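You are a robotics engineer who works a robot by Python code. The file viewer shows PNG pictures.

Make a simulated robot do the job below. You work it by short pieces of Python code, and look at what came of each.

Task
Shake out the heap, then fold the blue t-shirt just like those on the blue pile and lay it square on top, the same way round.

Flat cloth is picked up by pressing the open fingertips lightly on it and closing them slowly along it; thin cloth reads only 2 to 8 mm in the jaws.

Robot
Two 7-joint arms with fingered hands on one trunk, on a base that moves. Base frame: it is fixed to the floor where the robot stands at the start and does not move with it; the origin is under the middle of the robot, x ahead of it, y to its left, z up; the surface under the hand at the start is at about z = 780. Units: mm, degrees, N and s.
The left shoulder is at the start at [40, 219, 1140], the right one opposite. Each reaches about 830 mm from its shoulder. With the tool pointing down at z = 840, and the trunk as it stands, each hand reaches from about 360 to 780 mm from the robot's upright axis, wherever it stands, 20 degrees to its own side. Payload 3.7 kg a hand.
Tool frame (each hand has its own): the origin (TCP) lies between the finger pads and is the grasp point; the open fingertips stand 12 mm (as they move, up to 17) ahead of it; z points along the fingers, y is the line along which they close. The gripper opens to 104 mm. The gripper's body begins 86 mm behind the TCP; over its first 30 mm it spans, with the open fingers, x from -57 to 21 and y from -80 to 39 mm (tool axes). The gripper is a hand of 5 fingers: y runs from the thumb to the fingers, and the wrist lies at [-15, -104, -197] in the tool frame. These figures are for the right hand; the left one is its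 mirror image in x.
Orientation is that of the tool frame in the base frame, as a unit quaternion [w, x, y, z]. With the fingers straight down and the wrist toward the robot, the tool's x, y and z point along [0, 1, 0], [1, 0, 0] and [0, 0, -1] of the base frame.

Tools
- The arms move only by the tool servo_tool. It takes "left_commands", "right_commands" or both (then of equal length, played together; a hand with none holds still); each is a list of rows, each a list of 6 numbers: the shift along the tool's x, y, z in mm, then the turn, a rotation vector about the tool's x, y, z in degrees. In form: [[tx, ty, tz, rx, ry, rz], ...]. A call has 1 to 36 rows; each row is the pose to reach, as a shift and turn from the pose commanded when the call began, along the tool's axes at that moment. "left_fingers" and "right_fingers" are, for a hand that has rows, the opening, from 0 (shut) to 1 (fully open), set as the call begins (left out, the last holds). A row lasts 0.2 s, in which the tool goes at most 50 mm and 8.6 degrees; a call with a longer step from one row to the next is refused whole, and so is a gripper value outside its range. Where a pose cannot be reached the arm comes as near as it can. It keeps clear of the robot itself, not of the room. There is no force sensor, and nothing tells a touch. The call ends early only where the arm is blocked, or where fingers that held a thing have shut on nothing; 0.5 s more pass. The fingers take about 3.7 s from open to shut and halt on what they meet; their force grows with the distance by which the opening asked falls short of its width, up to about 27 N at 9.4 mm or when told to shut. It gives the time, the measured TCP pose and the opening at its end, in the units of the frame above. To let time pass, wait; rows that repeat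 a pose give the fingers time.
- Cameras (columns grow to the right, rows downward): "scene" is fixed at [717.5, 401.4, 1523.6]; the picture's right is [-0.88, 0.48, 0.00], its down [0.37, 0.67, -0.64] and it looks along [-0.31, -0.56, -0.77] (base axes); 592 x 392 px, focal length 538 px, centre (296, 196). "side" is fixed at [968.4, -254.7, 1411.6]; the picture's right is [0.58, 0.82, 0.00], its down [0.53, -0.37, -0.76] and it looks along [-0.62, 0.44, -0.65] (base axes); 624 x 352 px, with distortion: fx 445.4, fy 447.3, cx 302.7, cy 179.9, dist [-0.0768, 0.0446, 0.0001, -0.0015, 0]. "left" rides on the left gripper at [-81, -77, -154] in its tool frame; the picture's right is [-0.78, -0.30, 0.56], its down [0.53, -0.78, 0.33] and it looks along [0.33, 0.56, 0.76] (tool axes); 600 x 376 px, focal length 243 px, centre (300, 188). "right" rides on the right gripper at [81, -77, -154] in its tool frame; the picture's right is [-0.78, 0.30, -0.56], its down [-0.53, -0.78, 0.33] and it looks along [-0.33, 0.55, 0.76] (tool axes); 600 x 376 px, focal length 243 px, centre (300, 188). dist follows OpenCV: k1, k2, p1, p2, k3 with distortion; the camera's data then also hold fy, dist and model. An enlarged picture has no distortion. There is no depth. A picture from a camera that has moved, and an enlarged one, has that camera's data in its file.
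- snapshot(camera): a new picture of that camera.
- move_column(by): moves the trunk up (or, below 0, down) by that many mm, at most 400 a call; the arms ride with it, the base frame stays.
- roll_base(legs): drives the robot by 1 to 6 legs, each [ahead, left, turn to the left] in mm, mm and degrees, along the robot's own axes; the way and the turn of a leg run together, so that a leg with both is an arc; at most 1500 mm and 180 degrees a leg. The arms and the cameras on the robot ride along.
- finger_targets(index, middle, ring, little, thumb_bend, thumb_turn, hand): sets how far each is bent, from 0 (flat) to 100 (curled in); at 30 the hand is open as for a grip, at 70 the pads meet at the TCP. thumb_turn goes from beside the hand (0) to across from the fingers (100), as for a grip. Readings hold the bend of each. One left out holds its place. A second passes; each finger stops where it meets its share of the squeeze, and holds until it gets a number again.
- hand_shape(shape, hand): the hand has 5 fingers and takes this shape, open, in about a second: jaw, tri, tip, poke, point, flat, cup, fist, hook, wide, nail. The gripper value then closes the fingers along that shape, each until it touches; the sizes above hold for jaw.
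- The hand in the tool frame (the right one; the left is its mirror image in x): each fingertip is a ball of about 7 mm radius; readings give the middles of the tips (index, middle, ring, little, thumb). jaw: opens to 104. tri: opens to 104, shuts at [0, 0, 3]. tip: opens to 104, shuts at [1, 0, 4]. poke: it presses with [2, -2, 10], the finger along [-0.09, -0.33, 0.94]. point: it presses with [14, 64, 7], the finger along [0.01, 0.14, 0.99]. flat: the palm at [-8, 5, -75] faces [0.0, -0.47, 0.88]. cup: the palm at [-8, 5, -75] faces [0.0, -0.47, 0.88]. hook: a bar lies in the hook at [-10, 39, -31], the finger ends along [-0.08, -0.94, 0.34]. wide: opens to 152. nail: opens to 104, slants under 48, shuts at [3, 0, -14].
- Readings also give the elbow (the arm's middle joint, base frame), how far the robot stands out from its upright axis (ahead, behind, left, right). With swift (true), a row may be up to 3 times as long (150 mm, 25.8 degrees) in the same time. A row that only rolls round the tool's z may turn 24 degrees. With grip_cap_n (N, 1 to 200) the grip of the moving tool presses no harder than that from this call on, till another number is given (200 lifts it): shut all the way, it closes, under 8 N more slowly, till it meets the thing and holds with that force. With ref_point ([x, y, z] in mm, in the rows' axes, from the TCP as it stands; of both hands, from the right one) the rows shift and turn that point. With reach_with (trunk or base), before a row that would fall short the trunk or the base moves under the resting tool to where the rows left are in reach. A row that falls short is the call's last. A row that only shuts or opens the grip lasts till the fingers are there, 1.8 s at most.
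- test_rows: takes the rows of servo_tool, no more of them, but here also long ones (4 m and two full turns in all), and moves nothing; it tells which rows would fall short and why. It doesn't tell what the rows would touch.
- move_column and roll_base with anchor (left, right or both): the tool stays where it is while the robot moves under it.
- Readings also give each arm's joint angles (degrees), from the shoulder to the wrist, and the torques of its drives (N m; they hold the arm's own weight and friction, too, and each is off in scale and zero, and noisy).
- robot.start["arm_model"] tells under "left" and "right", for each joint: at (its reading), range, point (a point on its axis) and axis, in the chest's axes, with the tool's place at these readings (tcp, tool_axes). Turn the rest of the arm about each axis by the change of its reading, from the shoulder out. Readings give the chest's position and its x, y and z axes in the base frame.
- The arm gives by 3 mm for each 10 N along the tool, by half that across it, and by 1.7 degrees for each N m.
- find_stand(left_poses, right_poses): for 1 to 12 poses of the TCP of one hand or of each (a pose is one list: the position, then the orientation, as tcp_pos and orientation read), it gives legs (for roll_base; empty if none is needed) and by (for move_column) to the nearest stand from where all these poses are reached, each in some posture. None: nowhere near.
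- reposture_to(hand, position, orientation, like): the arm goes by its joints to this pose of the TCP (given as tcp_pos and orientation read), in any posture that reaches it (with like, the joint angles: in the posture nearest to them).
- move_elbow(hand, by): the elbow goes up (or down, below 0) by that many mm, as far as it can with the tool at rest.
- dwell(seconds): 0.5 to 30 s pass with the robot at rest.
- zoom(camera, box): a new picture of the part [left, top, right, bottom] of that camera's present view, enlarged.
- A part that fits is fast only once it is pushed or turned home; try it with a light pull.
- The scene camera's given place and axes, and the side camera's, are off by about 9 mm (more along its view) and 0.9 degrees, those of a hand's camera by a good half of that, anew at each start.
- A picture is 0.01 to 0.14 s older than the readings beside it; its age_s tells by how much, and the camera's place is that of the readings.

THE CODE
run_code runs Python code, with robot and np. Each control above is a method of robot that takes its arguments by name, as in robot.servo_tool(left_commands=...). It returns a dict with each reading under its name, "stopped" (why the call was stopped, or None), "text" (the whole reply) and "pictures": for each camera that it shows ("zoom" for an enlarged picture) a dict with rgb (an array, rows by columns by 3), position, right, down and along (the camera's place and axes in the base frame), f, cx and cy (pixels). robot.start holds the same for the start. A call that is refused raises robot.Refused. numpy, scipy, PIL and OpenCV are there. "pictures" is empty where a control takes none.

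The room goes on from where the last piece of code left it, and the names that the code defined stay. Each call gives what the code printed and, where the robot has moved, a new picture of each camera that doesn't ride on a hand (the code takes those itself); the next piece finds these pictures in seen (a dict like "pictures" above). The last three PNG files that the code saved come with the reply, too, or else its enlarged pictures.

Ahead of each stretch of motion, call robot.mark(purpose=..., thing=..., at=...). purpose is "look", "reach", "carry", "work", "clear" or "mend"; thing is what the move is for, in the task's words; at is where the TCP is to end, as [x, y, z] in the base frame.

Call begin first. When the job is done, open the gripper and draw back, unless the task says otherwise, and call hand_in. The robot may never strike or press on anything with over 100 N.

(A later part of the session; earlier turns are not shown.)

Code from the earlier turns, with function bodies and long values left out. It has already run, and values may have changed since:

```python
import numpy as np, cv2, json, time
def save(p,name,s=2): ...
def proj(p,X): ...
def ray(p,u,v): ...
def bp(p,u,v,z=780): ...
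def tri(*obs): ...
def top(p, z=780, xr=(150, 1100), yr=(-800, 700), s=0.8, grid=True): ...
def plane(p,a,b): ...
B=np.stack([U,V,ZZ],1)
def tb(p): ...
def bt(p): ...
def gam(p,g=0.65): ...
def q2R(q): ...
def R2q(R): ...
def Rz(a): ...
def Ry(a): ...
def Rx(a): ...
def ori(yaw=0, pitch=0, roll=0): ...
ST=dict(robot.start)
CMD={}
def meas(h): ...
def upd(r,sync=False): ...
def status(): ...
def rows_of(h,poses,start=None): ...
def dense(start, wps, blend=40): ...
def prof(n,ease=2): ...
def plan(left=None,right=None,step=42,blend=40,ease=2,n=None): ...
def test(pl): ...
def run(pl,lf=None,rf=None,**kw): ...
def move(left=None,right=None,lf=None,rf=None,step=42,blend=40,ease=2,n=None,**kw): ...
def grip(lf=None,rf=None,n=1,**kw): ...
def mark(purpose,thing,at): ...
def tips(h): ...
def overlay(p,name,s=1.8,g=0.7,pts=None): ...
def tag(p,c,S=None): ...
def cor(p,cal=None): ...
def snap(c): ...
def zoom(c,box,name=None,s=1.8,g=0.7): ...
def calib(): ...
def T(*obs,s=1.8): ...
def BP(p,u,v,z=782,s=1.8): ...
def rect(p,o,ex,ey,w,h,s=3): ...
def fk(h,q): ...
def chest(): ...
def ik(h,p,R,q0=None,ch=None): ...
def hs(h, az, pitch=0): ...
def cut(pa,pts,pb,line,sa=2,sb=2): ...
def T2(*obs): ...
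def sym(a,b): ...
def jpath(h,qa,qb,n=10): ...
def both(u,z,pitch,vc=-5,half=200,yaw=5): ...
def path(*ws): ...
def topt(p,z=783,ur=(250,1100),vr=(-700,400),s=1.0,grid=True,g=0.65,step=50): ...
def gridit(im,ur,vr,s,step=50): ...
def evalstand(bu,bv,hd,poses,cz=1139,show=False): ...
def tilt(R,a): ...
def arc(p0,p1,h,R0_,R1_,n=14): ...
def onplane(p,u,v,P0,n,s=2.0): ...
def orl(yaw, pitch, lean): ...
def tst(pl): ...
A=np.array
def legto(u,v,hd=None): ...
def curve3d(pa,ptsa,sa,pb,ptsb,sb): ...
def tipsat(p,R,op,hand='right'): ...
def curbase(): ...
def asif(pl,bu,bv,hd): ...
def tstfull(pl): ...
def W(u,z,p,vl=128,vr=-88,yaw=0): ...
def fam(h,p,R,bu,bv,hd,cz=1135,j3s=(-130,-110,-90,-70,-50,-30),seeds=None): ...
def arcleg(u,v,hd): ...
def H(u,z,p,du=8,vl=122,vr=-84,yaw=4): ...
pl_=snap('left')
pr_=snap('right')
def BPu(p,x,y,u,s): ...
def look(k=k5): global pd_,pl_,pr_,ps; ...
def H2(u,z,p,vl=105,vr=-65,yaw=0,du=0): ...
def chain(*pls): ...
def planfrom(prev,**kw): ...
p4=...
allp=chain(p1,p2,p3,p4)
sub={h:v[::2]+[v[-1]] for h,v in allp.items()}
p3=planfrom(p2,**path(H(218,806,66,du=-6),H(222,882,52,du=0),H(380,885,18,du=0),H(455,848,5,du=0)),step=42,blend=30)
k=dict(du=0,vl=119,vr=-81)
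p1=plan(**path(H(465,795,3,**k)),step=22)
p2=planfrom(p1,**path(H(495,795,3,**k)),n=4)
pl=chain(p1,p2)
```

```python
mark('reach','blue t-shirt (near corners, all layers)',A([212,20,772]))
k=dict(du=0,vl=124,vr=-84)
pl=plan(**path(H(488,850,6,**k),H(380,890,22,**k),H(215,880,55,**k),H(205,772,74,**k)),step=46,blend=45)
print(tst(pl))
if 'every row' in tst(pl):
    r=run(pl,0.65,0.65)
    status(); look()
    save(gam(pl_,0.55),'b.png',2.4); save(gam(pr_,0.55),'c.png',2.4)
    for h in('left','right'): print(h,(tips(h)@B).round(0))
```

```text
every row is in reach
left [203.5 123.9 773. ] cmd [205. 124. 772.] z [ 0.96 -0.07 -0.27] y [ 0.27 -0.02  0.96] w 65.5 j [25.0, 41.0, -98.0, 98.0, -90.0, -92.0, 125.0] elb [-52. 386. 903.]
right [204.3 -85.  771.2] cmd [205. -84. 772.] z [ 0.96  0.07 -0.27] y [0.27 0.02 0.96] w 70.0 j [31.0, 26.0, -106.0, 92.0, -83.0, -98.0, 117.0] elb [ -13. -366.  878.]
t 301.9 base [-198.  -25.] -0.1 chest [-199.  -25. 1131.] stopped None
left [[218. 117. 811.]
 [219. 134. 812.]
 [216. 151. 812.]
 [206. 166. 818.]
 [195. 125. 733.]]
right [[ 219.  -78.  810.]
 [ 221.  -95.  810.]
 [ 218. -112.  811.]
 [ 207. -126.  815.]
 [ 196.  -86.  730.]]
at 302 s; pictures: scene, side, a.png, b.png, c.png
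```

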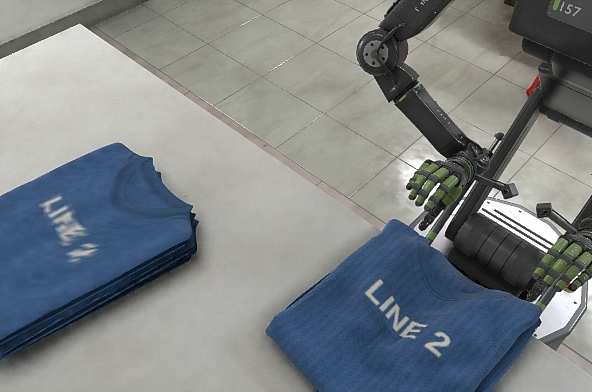

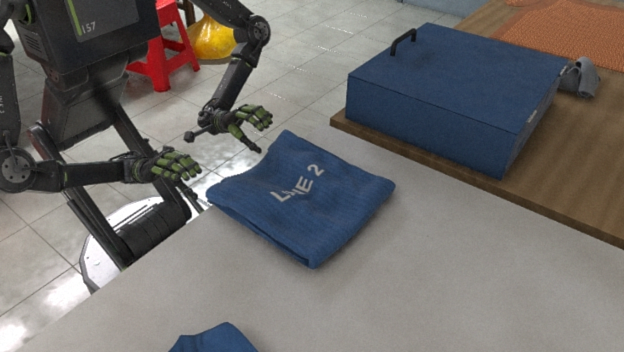

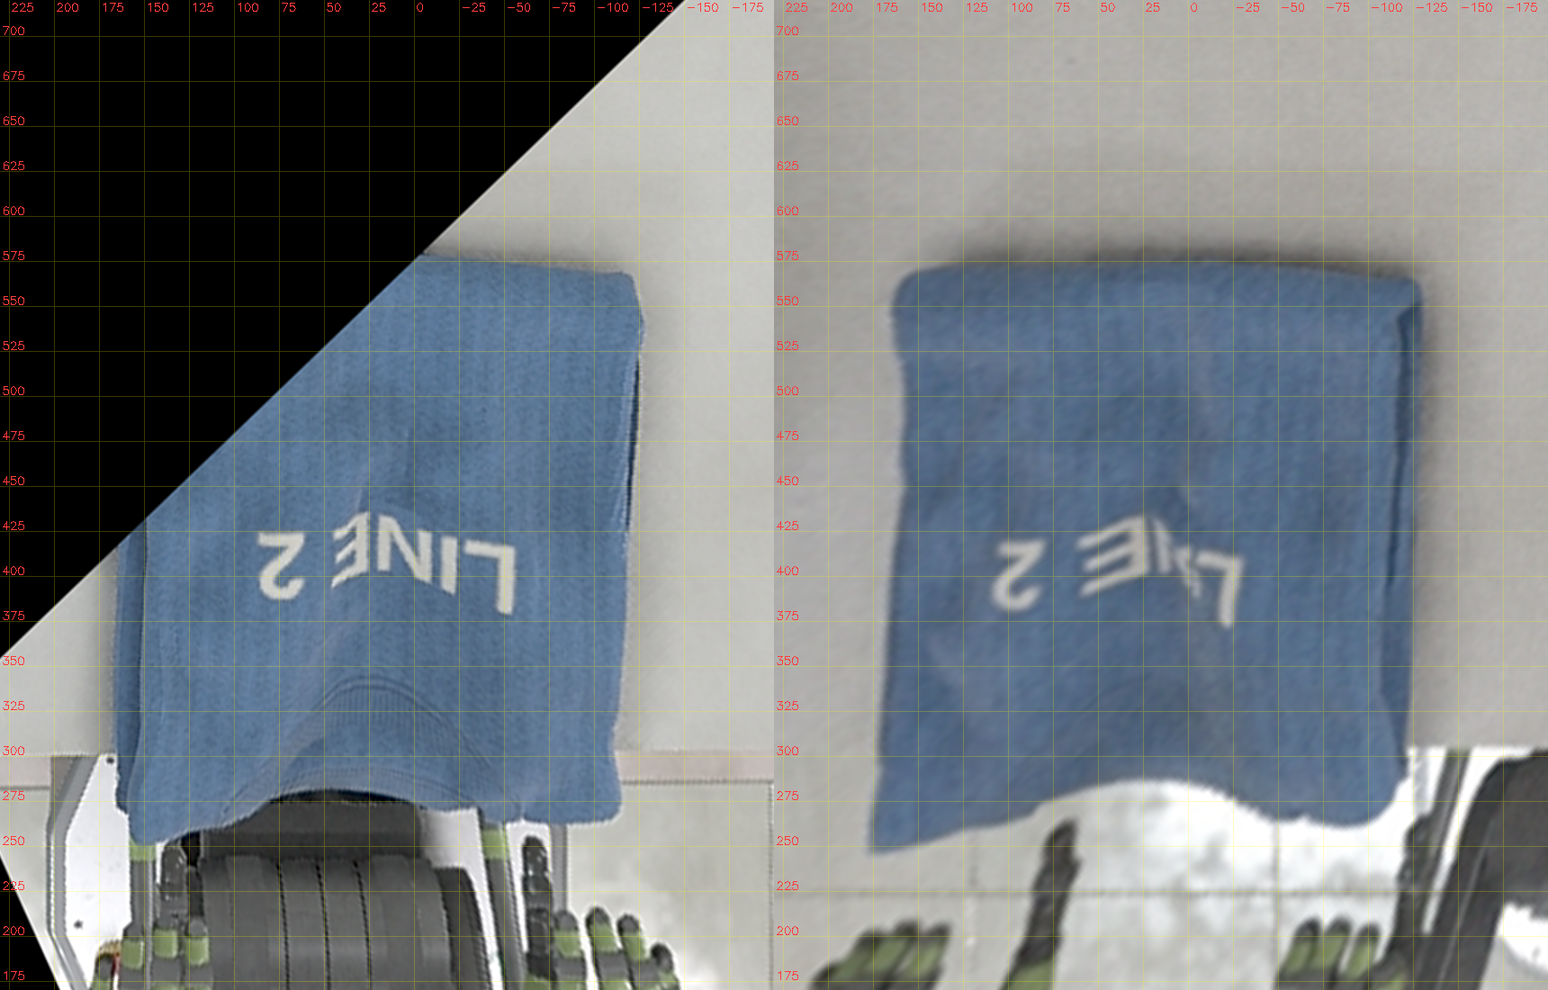

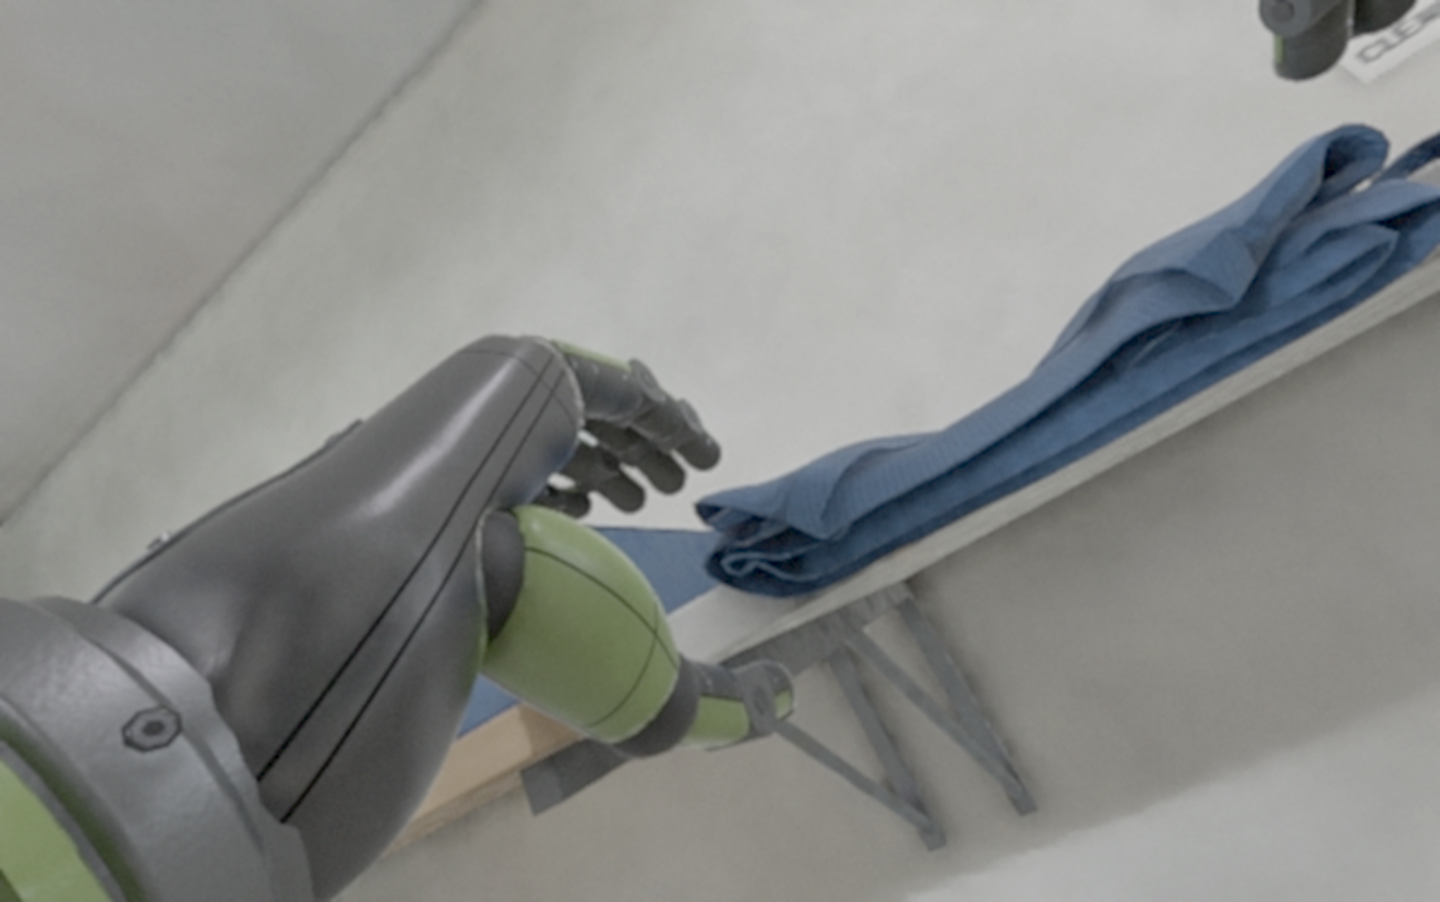

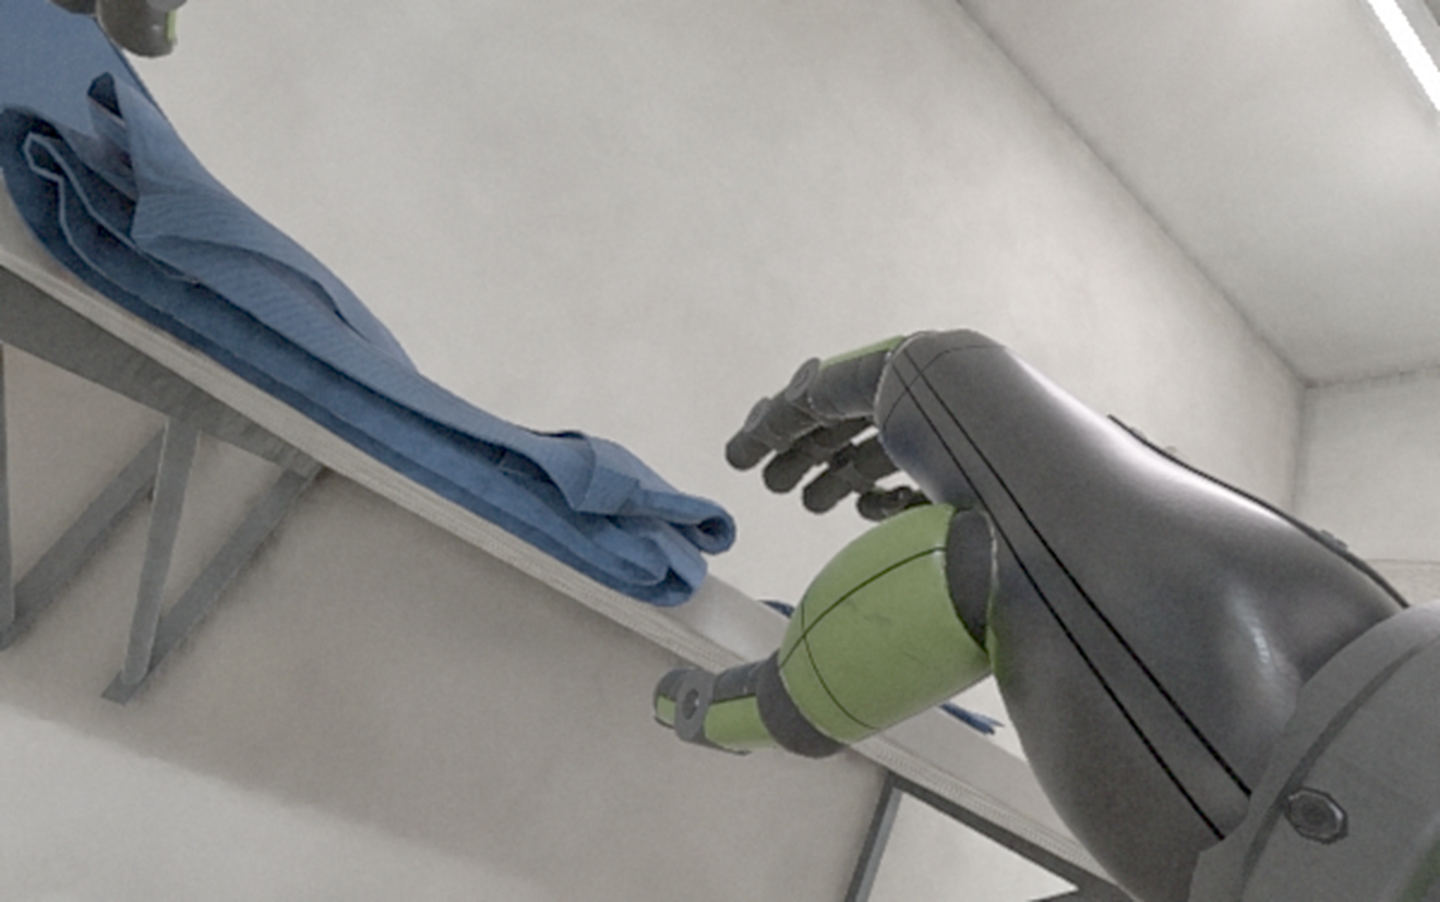

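```python
zl1=zoom('left',(270,170,420,270),None); zl2=zoom('left',(450,35,600,135),None)
zr1=zoom('right',(0,20,150,120),None); zr2=zoom('right',(180,160,330,260),None)
save(np.hstack([gam(zl1,0.5),gam(zr1,0.5)]),'a.png',1.4)
save(np.hstack([gam(zl2,0.5),gam(zr2,0.5)]),'b.png',1.4)
zs=zoom('scene',(340,200,570,360),'c.png',2.0,0.6)
print(zl1['rgb'].shape,zr1['rgb'].shape)
```

```text
(376, 600, 3) (376, 600, 3)
at 302 s; pictures: a.png, b.png, c.png
```

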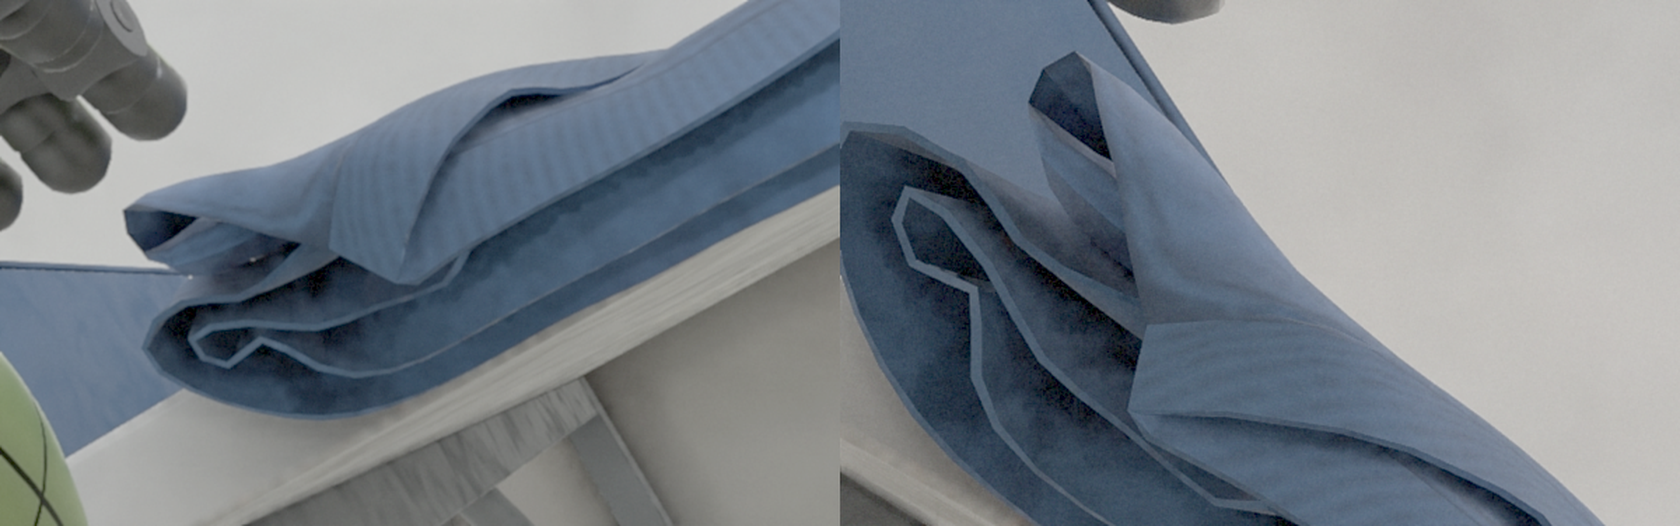

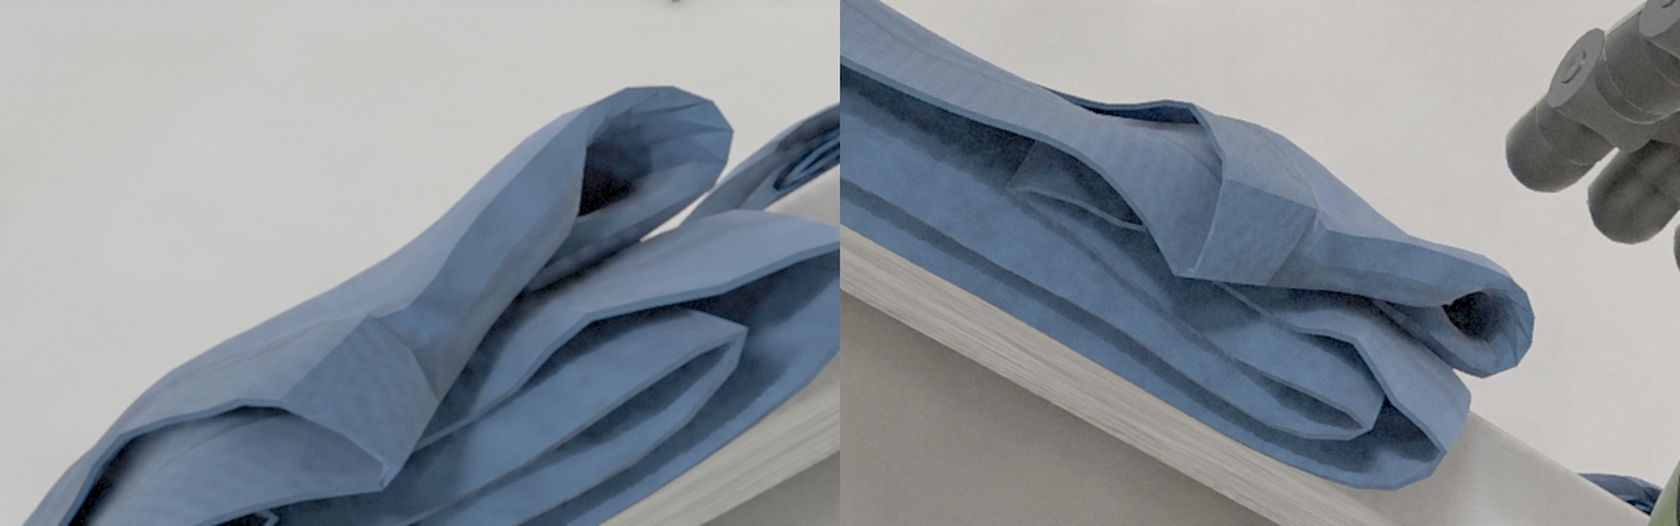

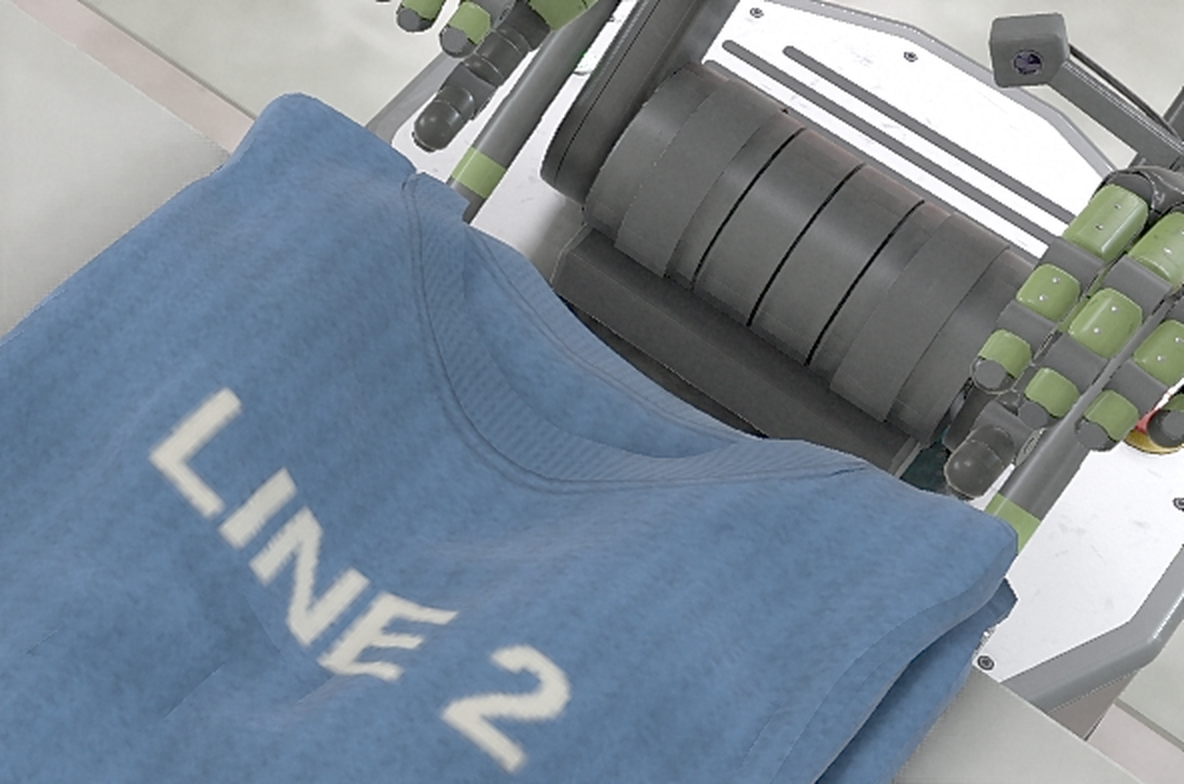

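```python
s=1.4
print('left side')
for nm,a,b in [('shoulder top',(126,212),(1074-840,53)),('collar tip',(402,283),(1130-840,410)),('collar edge',(332,247),(1147-840,326)),('inner hem loop',(196,333),(905-840,188)),('inner hem kink',(262,340),(975-840,290)),('outer hem',(165,312),(848-840,133))]:
    print(nm,end=' '); T2((zl1,*a,s),(zr1,*b,s))
print('right side')
for nm,a,b in [('collar tip',(384,490),(1180-840,275)),('collar edge',(412,350),(1316-840,208)),('inner hem loop',(745,328),(1385-840,395)),('shoulder',(732,132),(1533-840,338))]:
    print(nm,end=' '); T2((zl2,*a,s),(zr2,*b,s))
def curve3d2(pa,ptsa,sa,pb,ptsb,sb):
    pa=cor(pa); pb=cor(pb); P=np.array(ptsb,float)/sb
    t=np.linspace(0,1,30); Q=np.vstack([P[i]+(P[i+1]-P[i])*t[:,None] for i in range(len(P)-1)])
    for x,y in ptsa:
        res=[]
        for u in np.arange(240,300,1.0):
            X=BPu(pa,x,y,u,sa); q=proj(pb,tb(X)); res.append((np.min(np.linalg.norm(Q-q,axis=1)),X))
        b=min(res,key=lambda e:e[0]); print((x,y),b[1].round(1),round(b[0],1))
print('outer hem left'); curve3d2(zl1,[(160,375),(205,398),(270,415),(340,418)],s,zr1,[(2,275),(40,370),(85,430),(140,485),(190,524)],s)
print('outer hem right'); curve3d2(zr2,[(1440-840,465),(1395-840,488),(1340-840,485),(1280-840,462)],s,zl2,[(838,345),(790,400),(700,462),(600,524)],s)
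print('table edge',[BPu(zl1,x,y,297,s).round().tolist() for x,y in [(70,458),(170,400),(220,524),(600,305)]])
print('table edge',[BPu(zr2,x,y,297,s).round().tolist() for x,y in [(632,410),(800,505),(500,490),(2,228)]])
```

```text
left side
shoulder top [245.7 140.7 806.2] [[-4.3, -8.5], [-9.7, 9.5]]
collar tip [230.1  98.4 767.2] [[-4.4, -8.7], [-9.9, 8.7]]
collar edge [235.7 106.9 778.4] [[-3.7, -7.3], [-8.1, 7.6]]
inner hem loop [240.7 137.  778.6] [[-3.2, -6.7], [-8.5, 7.2]]
inner hem kink [247. 129. 773.] [[-3.7, -7.9], [-9.7, 8.1]]
outer hem [228.8 135.7 780.2] [[0.3, 0.5], [0.6, -0.6]]
right side
collar tip [243.6 -41.3 765.5] [[-4.6, -6.1], [-3.8, 5.3]]
collar edge [238.  -53.1 781.9] [[-10.8, -22.2], [-13.5, 15.3]]
inner hem loop [239.5 -79.3 762.4] [[-11.9, -18.4], [-10.1, 13.1]]
shoulder [ 253.2 -103.9  786.8] [[-9.2, -18.2], [-9.5, 11.5]]
outer hem left
(160, 375) [277.  162.5 779.5] 35.8
(205, 398) [268.  152.2 769.8] 0.5
(270, 415) [276.  144.7 761.6] 0.2
(340, 418) [299.  139.4 755.9] 5.4
outer hem right
(600, 465) [ 267.  -104.8  763.6] 56.3
(555, 488) [255.  -94.5 755. ] 14.7
(500, 485) [242.  -81.1 750.3] 0.3
(440, 462) [240.  -69.8 748.9] 5.4
table edge [[297.0, 200.0, 777.0], [297.0, 172.0, 777.0], [297.0, 174.0, 749.0], [297.0, 81.0, 751.0]]
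table edge [[297.0, -117.0, 780.0], [297.0, -164.0, 781.0], [297.0, -99.0, 752.0], [297.0, 9.0, 751.0]]
at 302 s; pictures: none, as the robot has not moved
```

```python
def HL(ul,zl,ur,zr,p,vl=126,vr=-80,yaw=4): return {'left':(A([ul,vl,zl],float),ori(-yaw,p)),'right':(A([ur,vr,zr],float),ori(yaw,p))}
mark('reach','blue t-shirt (near corners, all layers)',A([289,23,778]))
pl=plan(**path(HL(230,781,230,773,74),HL(289,781,289,774,74)),step=20,blend=15)
print(tst(pl))
if 'every row' in tst(pl):
    r=run(pl,0.76,0.74)
    status(); look()
    save(gam(pl_,0.55),'b.png',2.4); save(gam(pr_,0.55),'c.png',2.4)
    for h in('left','right'): print(h,(tips(h)@B).round(0))
```

```text
every row is in reach
left [289.3 126.1 781.1] cmd [289. 126. 781.] z [ 0.96 -0.07 -0.27] y [ 0.27 -0.02  0.96] w 77.2 j [32.0, 38.0, -93.0, 90.0, -84.0, -83.0, 130.0] elb [-21. 373. 910.]
right [288.9 -81.2 773.2] cmd [289. -80. 774.] z [ 0.96  0.07 -0.28] y [0.28 0.02 0.96] w 78.5 j [37.0, 23.0, -101.0, 83.0, -77.0, -90.0, 123.0] elb [  19. -351.  891.]
t 304.0 base [-198.  -25.] -0.1 chest [-198.  -25. 1132.] stopped None
left [[305. 118. 824.]
 [306. 136. 825.]
 [304. 153. 826.]
 [293. 168. 828.]
 [279. 127. 734.]]
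right [[ 306.  -74.  816.]
 [ 305.  -91.  815.]
 [ 303. -107.  818.]
 [ 291. -123.  823.]
 [ 279.  -82.  728.]]
at 304 s; pictures: scene, side, a.png, b.png, c.png
```

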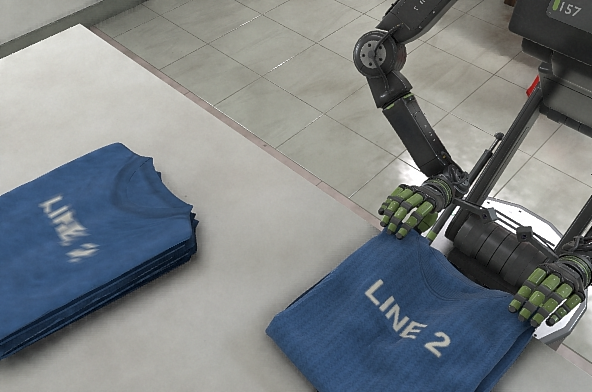

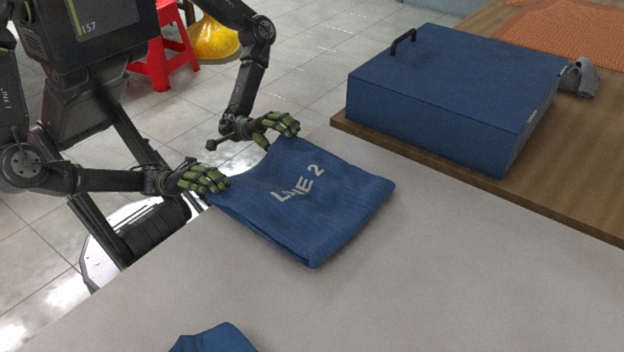

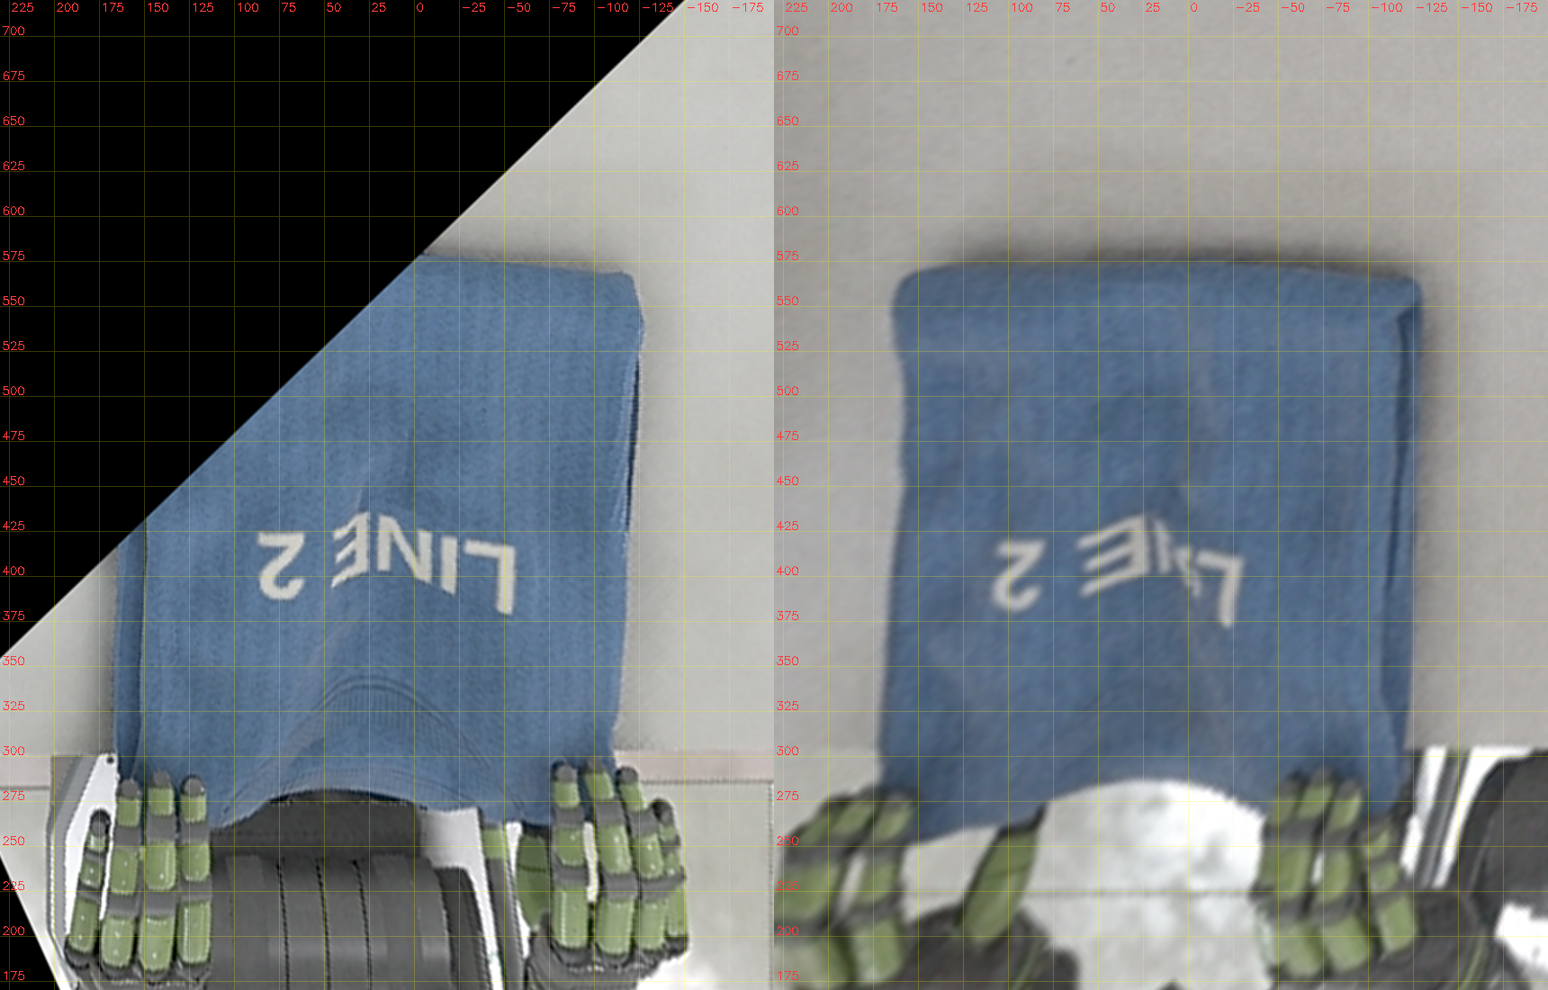

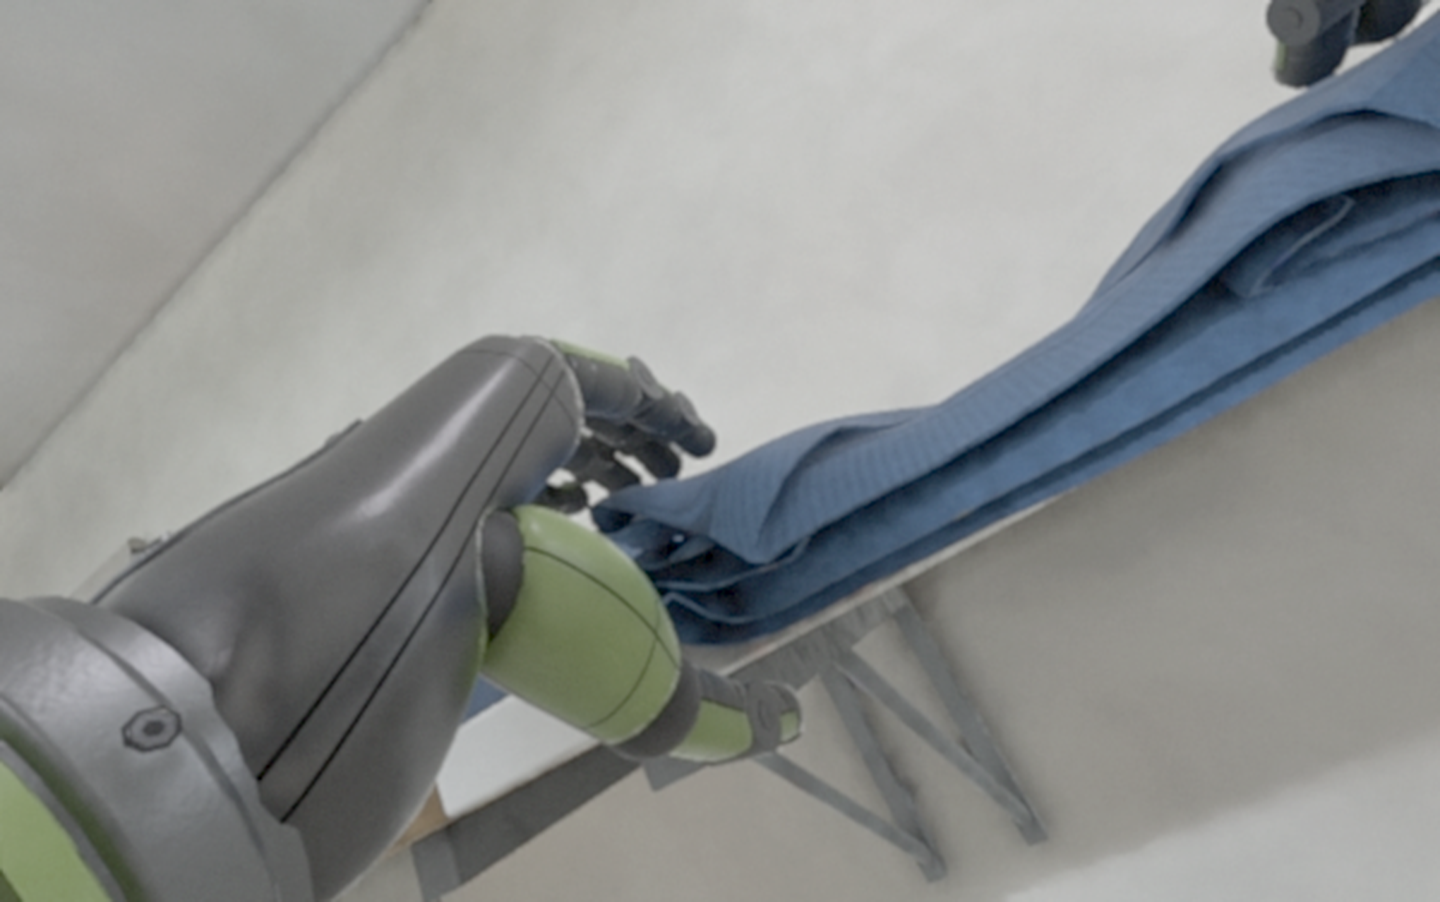

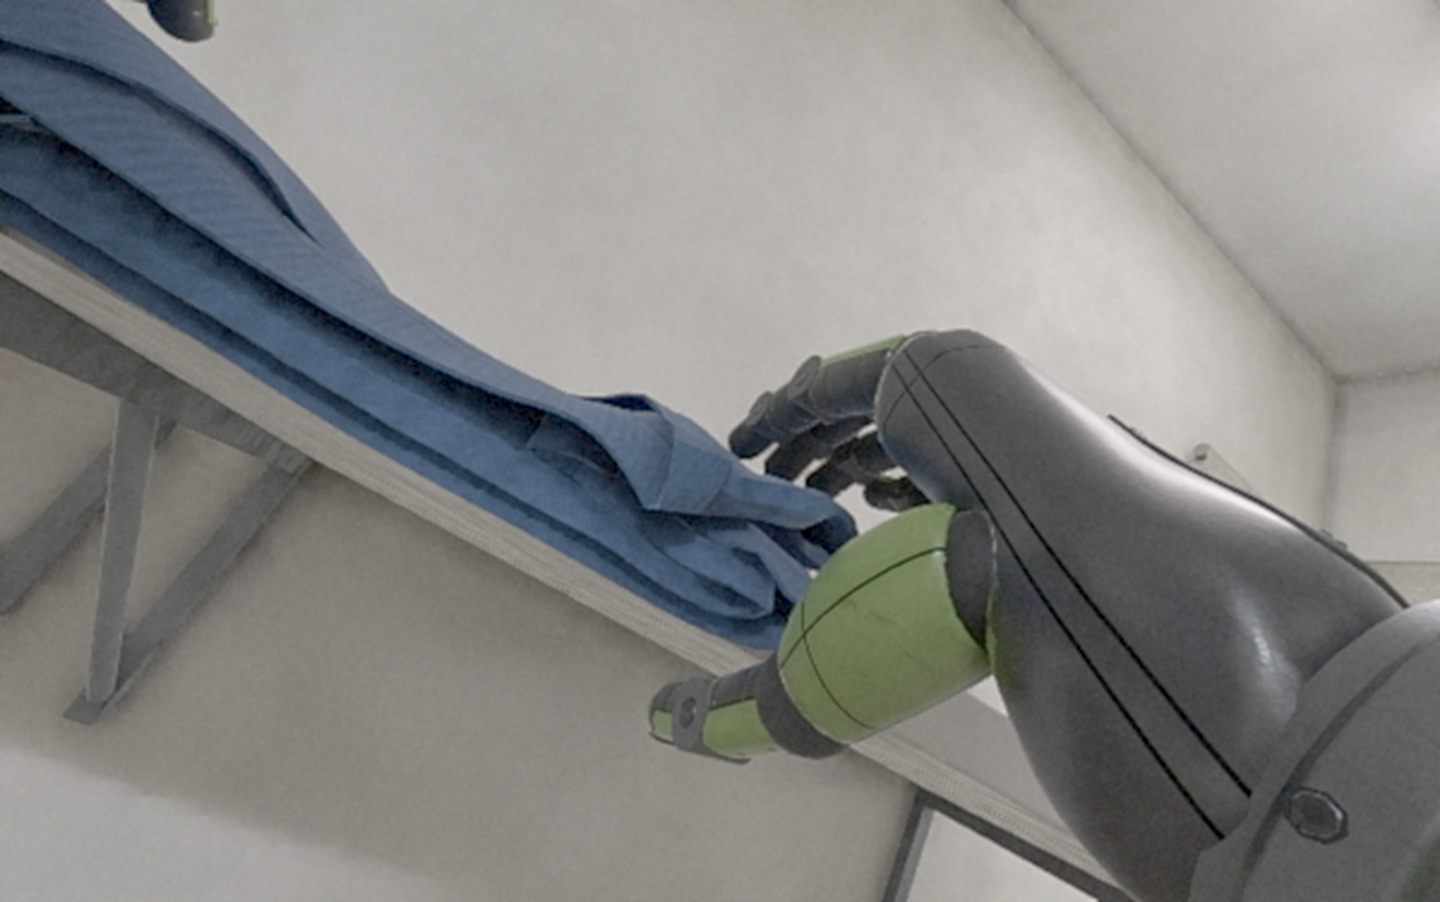

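```python
print('L kink',end=' '); T2((zl1,262,340,1.4),(pl_,675,596,2.4))
print('L collar tip',end=' '); T2((zl1,402,283,1.4),(pl_,752,562,2.4))
print('L shoulder',end=' '); T2((zl1,126,212,1.4),(pl_,592,510,2.4))
print('R loop',end=' '); T2((zr2,1372-840,430,1.4),(pr_,770,612,2.4))
print('R collar tip',end=' '); T2((zr2,1180-840,275,1.4),(pr_,644,508,2.4))
print('R shoulder',end=' '); T2((zr2,1530-840,300,1.4),(pr_,855,520,2.4))
print('table corner',[BPu(pl_,x,y,292,2.4).round().tolist() for x,y in [(434,770),(446,815),(740,665),(1000,535)]])
```

```text
L kink [274.1 138.3 774.8] [[-0.1, -0.2], [0.0, 0.1]]
L collar tip [243.2 101.3 767.1] [[-0.7, -1.5], [0.3, 0.7]]
L shoulder [272.4 151.3 811.6] [[0.0, -0.2], [-0.0, 0.1]]
R loop [261.3 -87.8 762.4] [[-0.1, 0.1], [0.0, -0.1]]
R collar tip [262.1 -43.8 769.2] [[-0.0, 0.7], [0.0, -0.3]]
R shoulder [ 272.6 -108.3  802.2] [[-0.0, -1.8], [0.0, 0.7]]
table corner [[292.0, 271.0, 768.0], [292.0, 271.0, 752.0], [292.0, 137.0, 749.0], [292.0, 52.0, 747.0]]
at 304 s; pictures: none, as the robot has not moved
```

```python
mark('reach','blue t-shirt (near corners, all layers)',A([281,23,784]))
pl=plan(**path(HL(281,785,281,784,74)),n=14,ease=1)
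print(tst(pl))
r=run(pl,0,0)
status(); look()
save(gam(pl_,0.55),'b.png',2.4); save(gam(pr_,0.55),'c.png',2.4)
for h in('left','right'): print(h,(tips(h)@B).round(0),np.round(ST[h+'_fingertips']).tolist())
```

```text
every row is in reach
left [282.  125.9 790.1] cmd [281. 126. 785.] z [ 0.96 -0.07 -0.26] y [ 0.26 -0.02  0.97] w 0.0 j [33.0, 39.0, -94.0, 92.0, -84.0, -85.0, 128.0] elb [-20. 377. 914.]
right [281.1 -80.6 786.2] cmd [281. -80. 784.] z [ 0.96  0.07 -0.27] y [0.27 0.02 0.96] w 3.8 j [37.0, 24.0, -101.0, 86.0, -77.0, -90.0, 121.0] elb [  17. -357.  893.]
t 310.3 base [-198.  -24.] -0.1 chest [-199.  -25. 1132.] stopped None
left [[286. 120. 792.]
 [290. 135. 792.]
 [284. 153. 791.]
 [285. 169. 833.]
 [280. 125. 774.]] [[-6.0, 3.0, 4.0], [10.0, 4.0, 6.0], [27.0, 1.0, -1.0], [43.0, 41.0, -11.0], [-1.0, -16.0, 2.0]]
right [[ 288.  -75.  792.]
 [ 289.  -91.  793.]
 [ 283. -108.  793.]
 [ 284. -123.  826.]
 [ 281.  -80.  776.]] [[5.0, 8.0, 5.0], [-11.0, 8.0, 5.0], [-27.0, 6.0, -2.0], [-42.0, 38.0, -11.0], [1.0, -10.0, 2.0]]
at 311 s; pictures: scene, side, a.png, b.png, c.png
```

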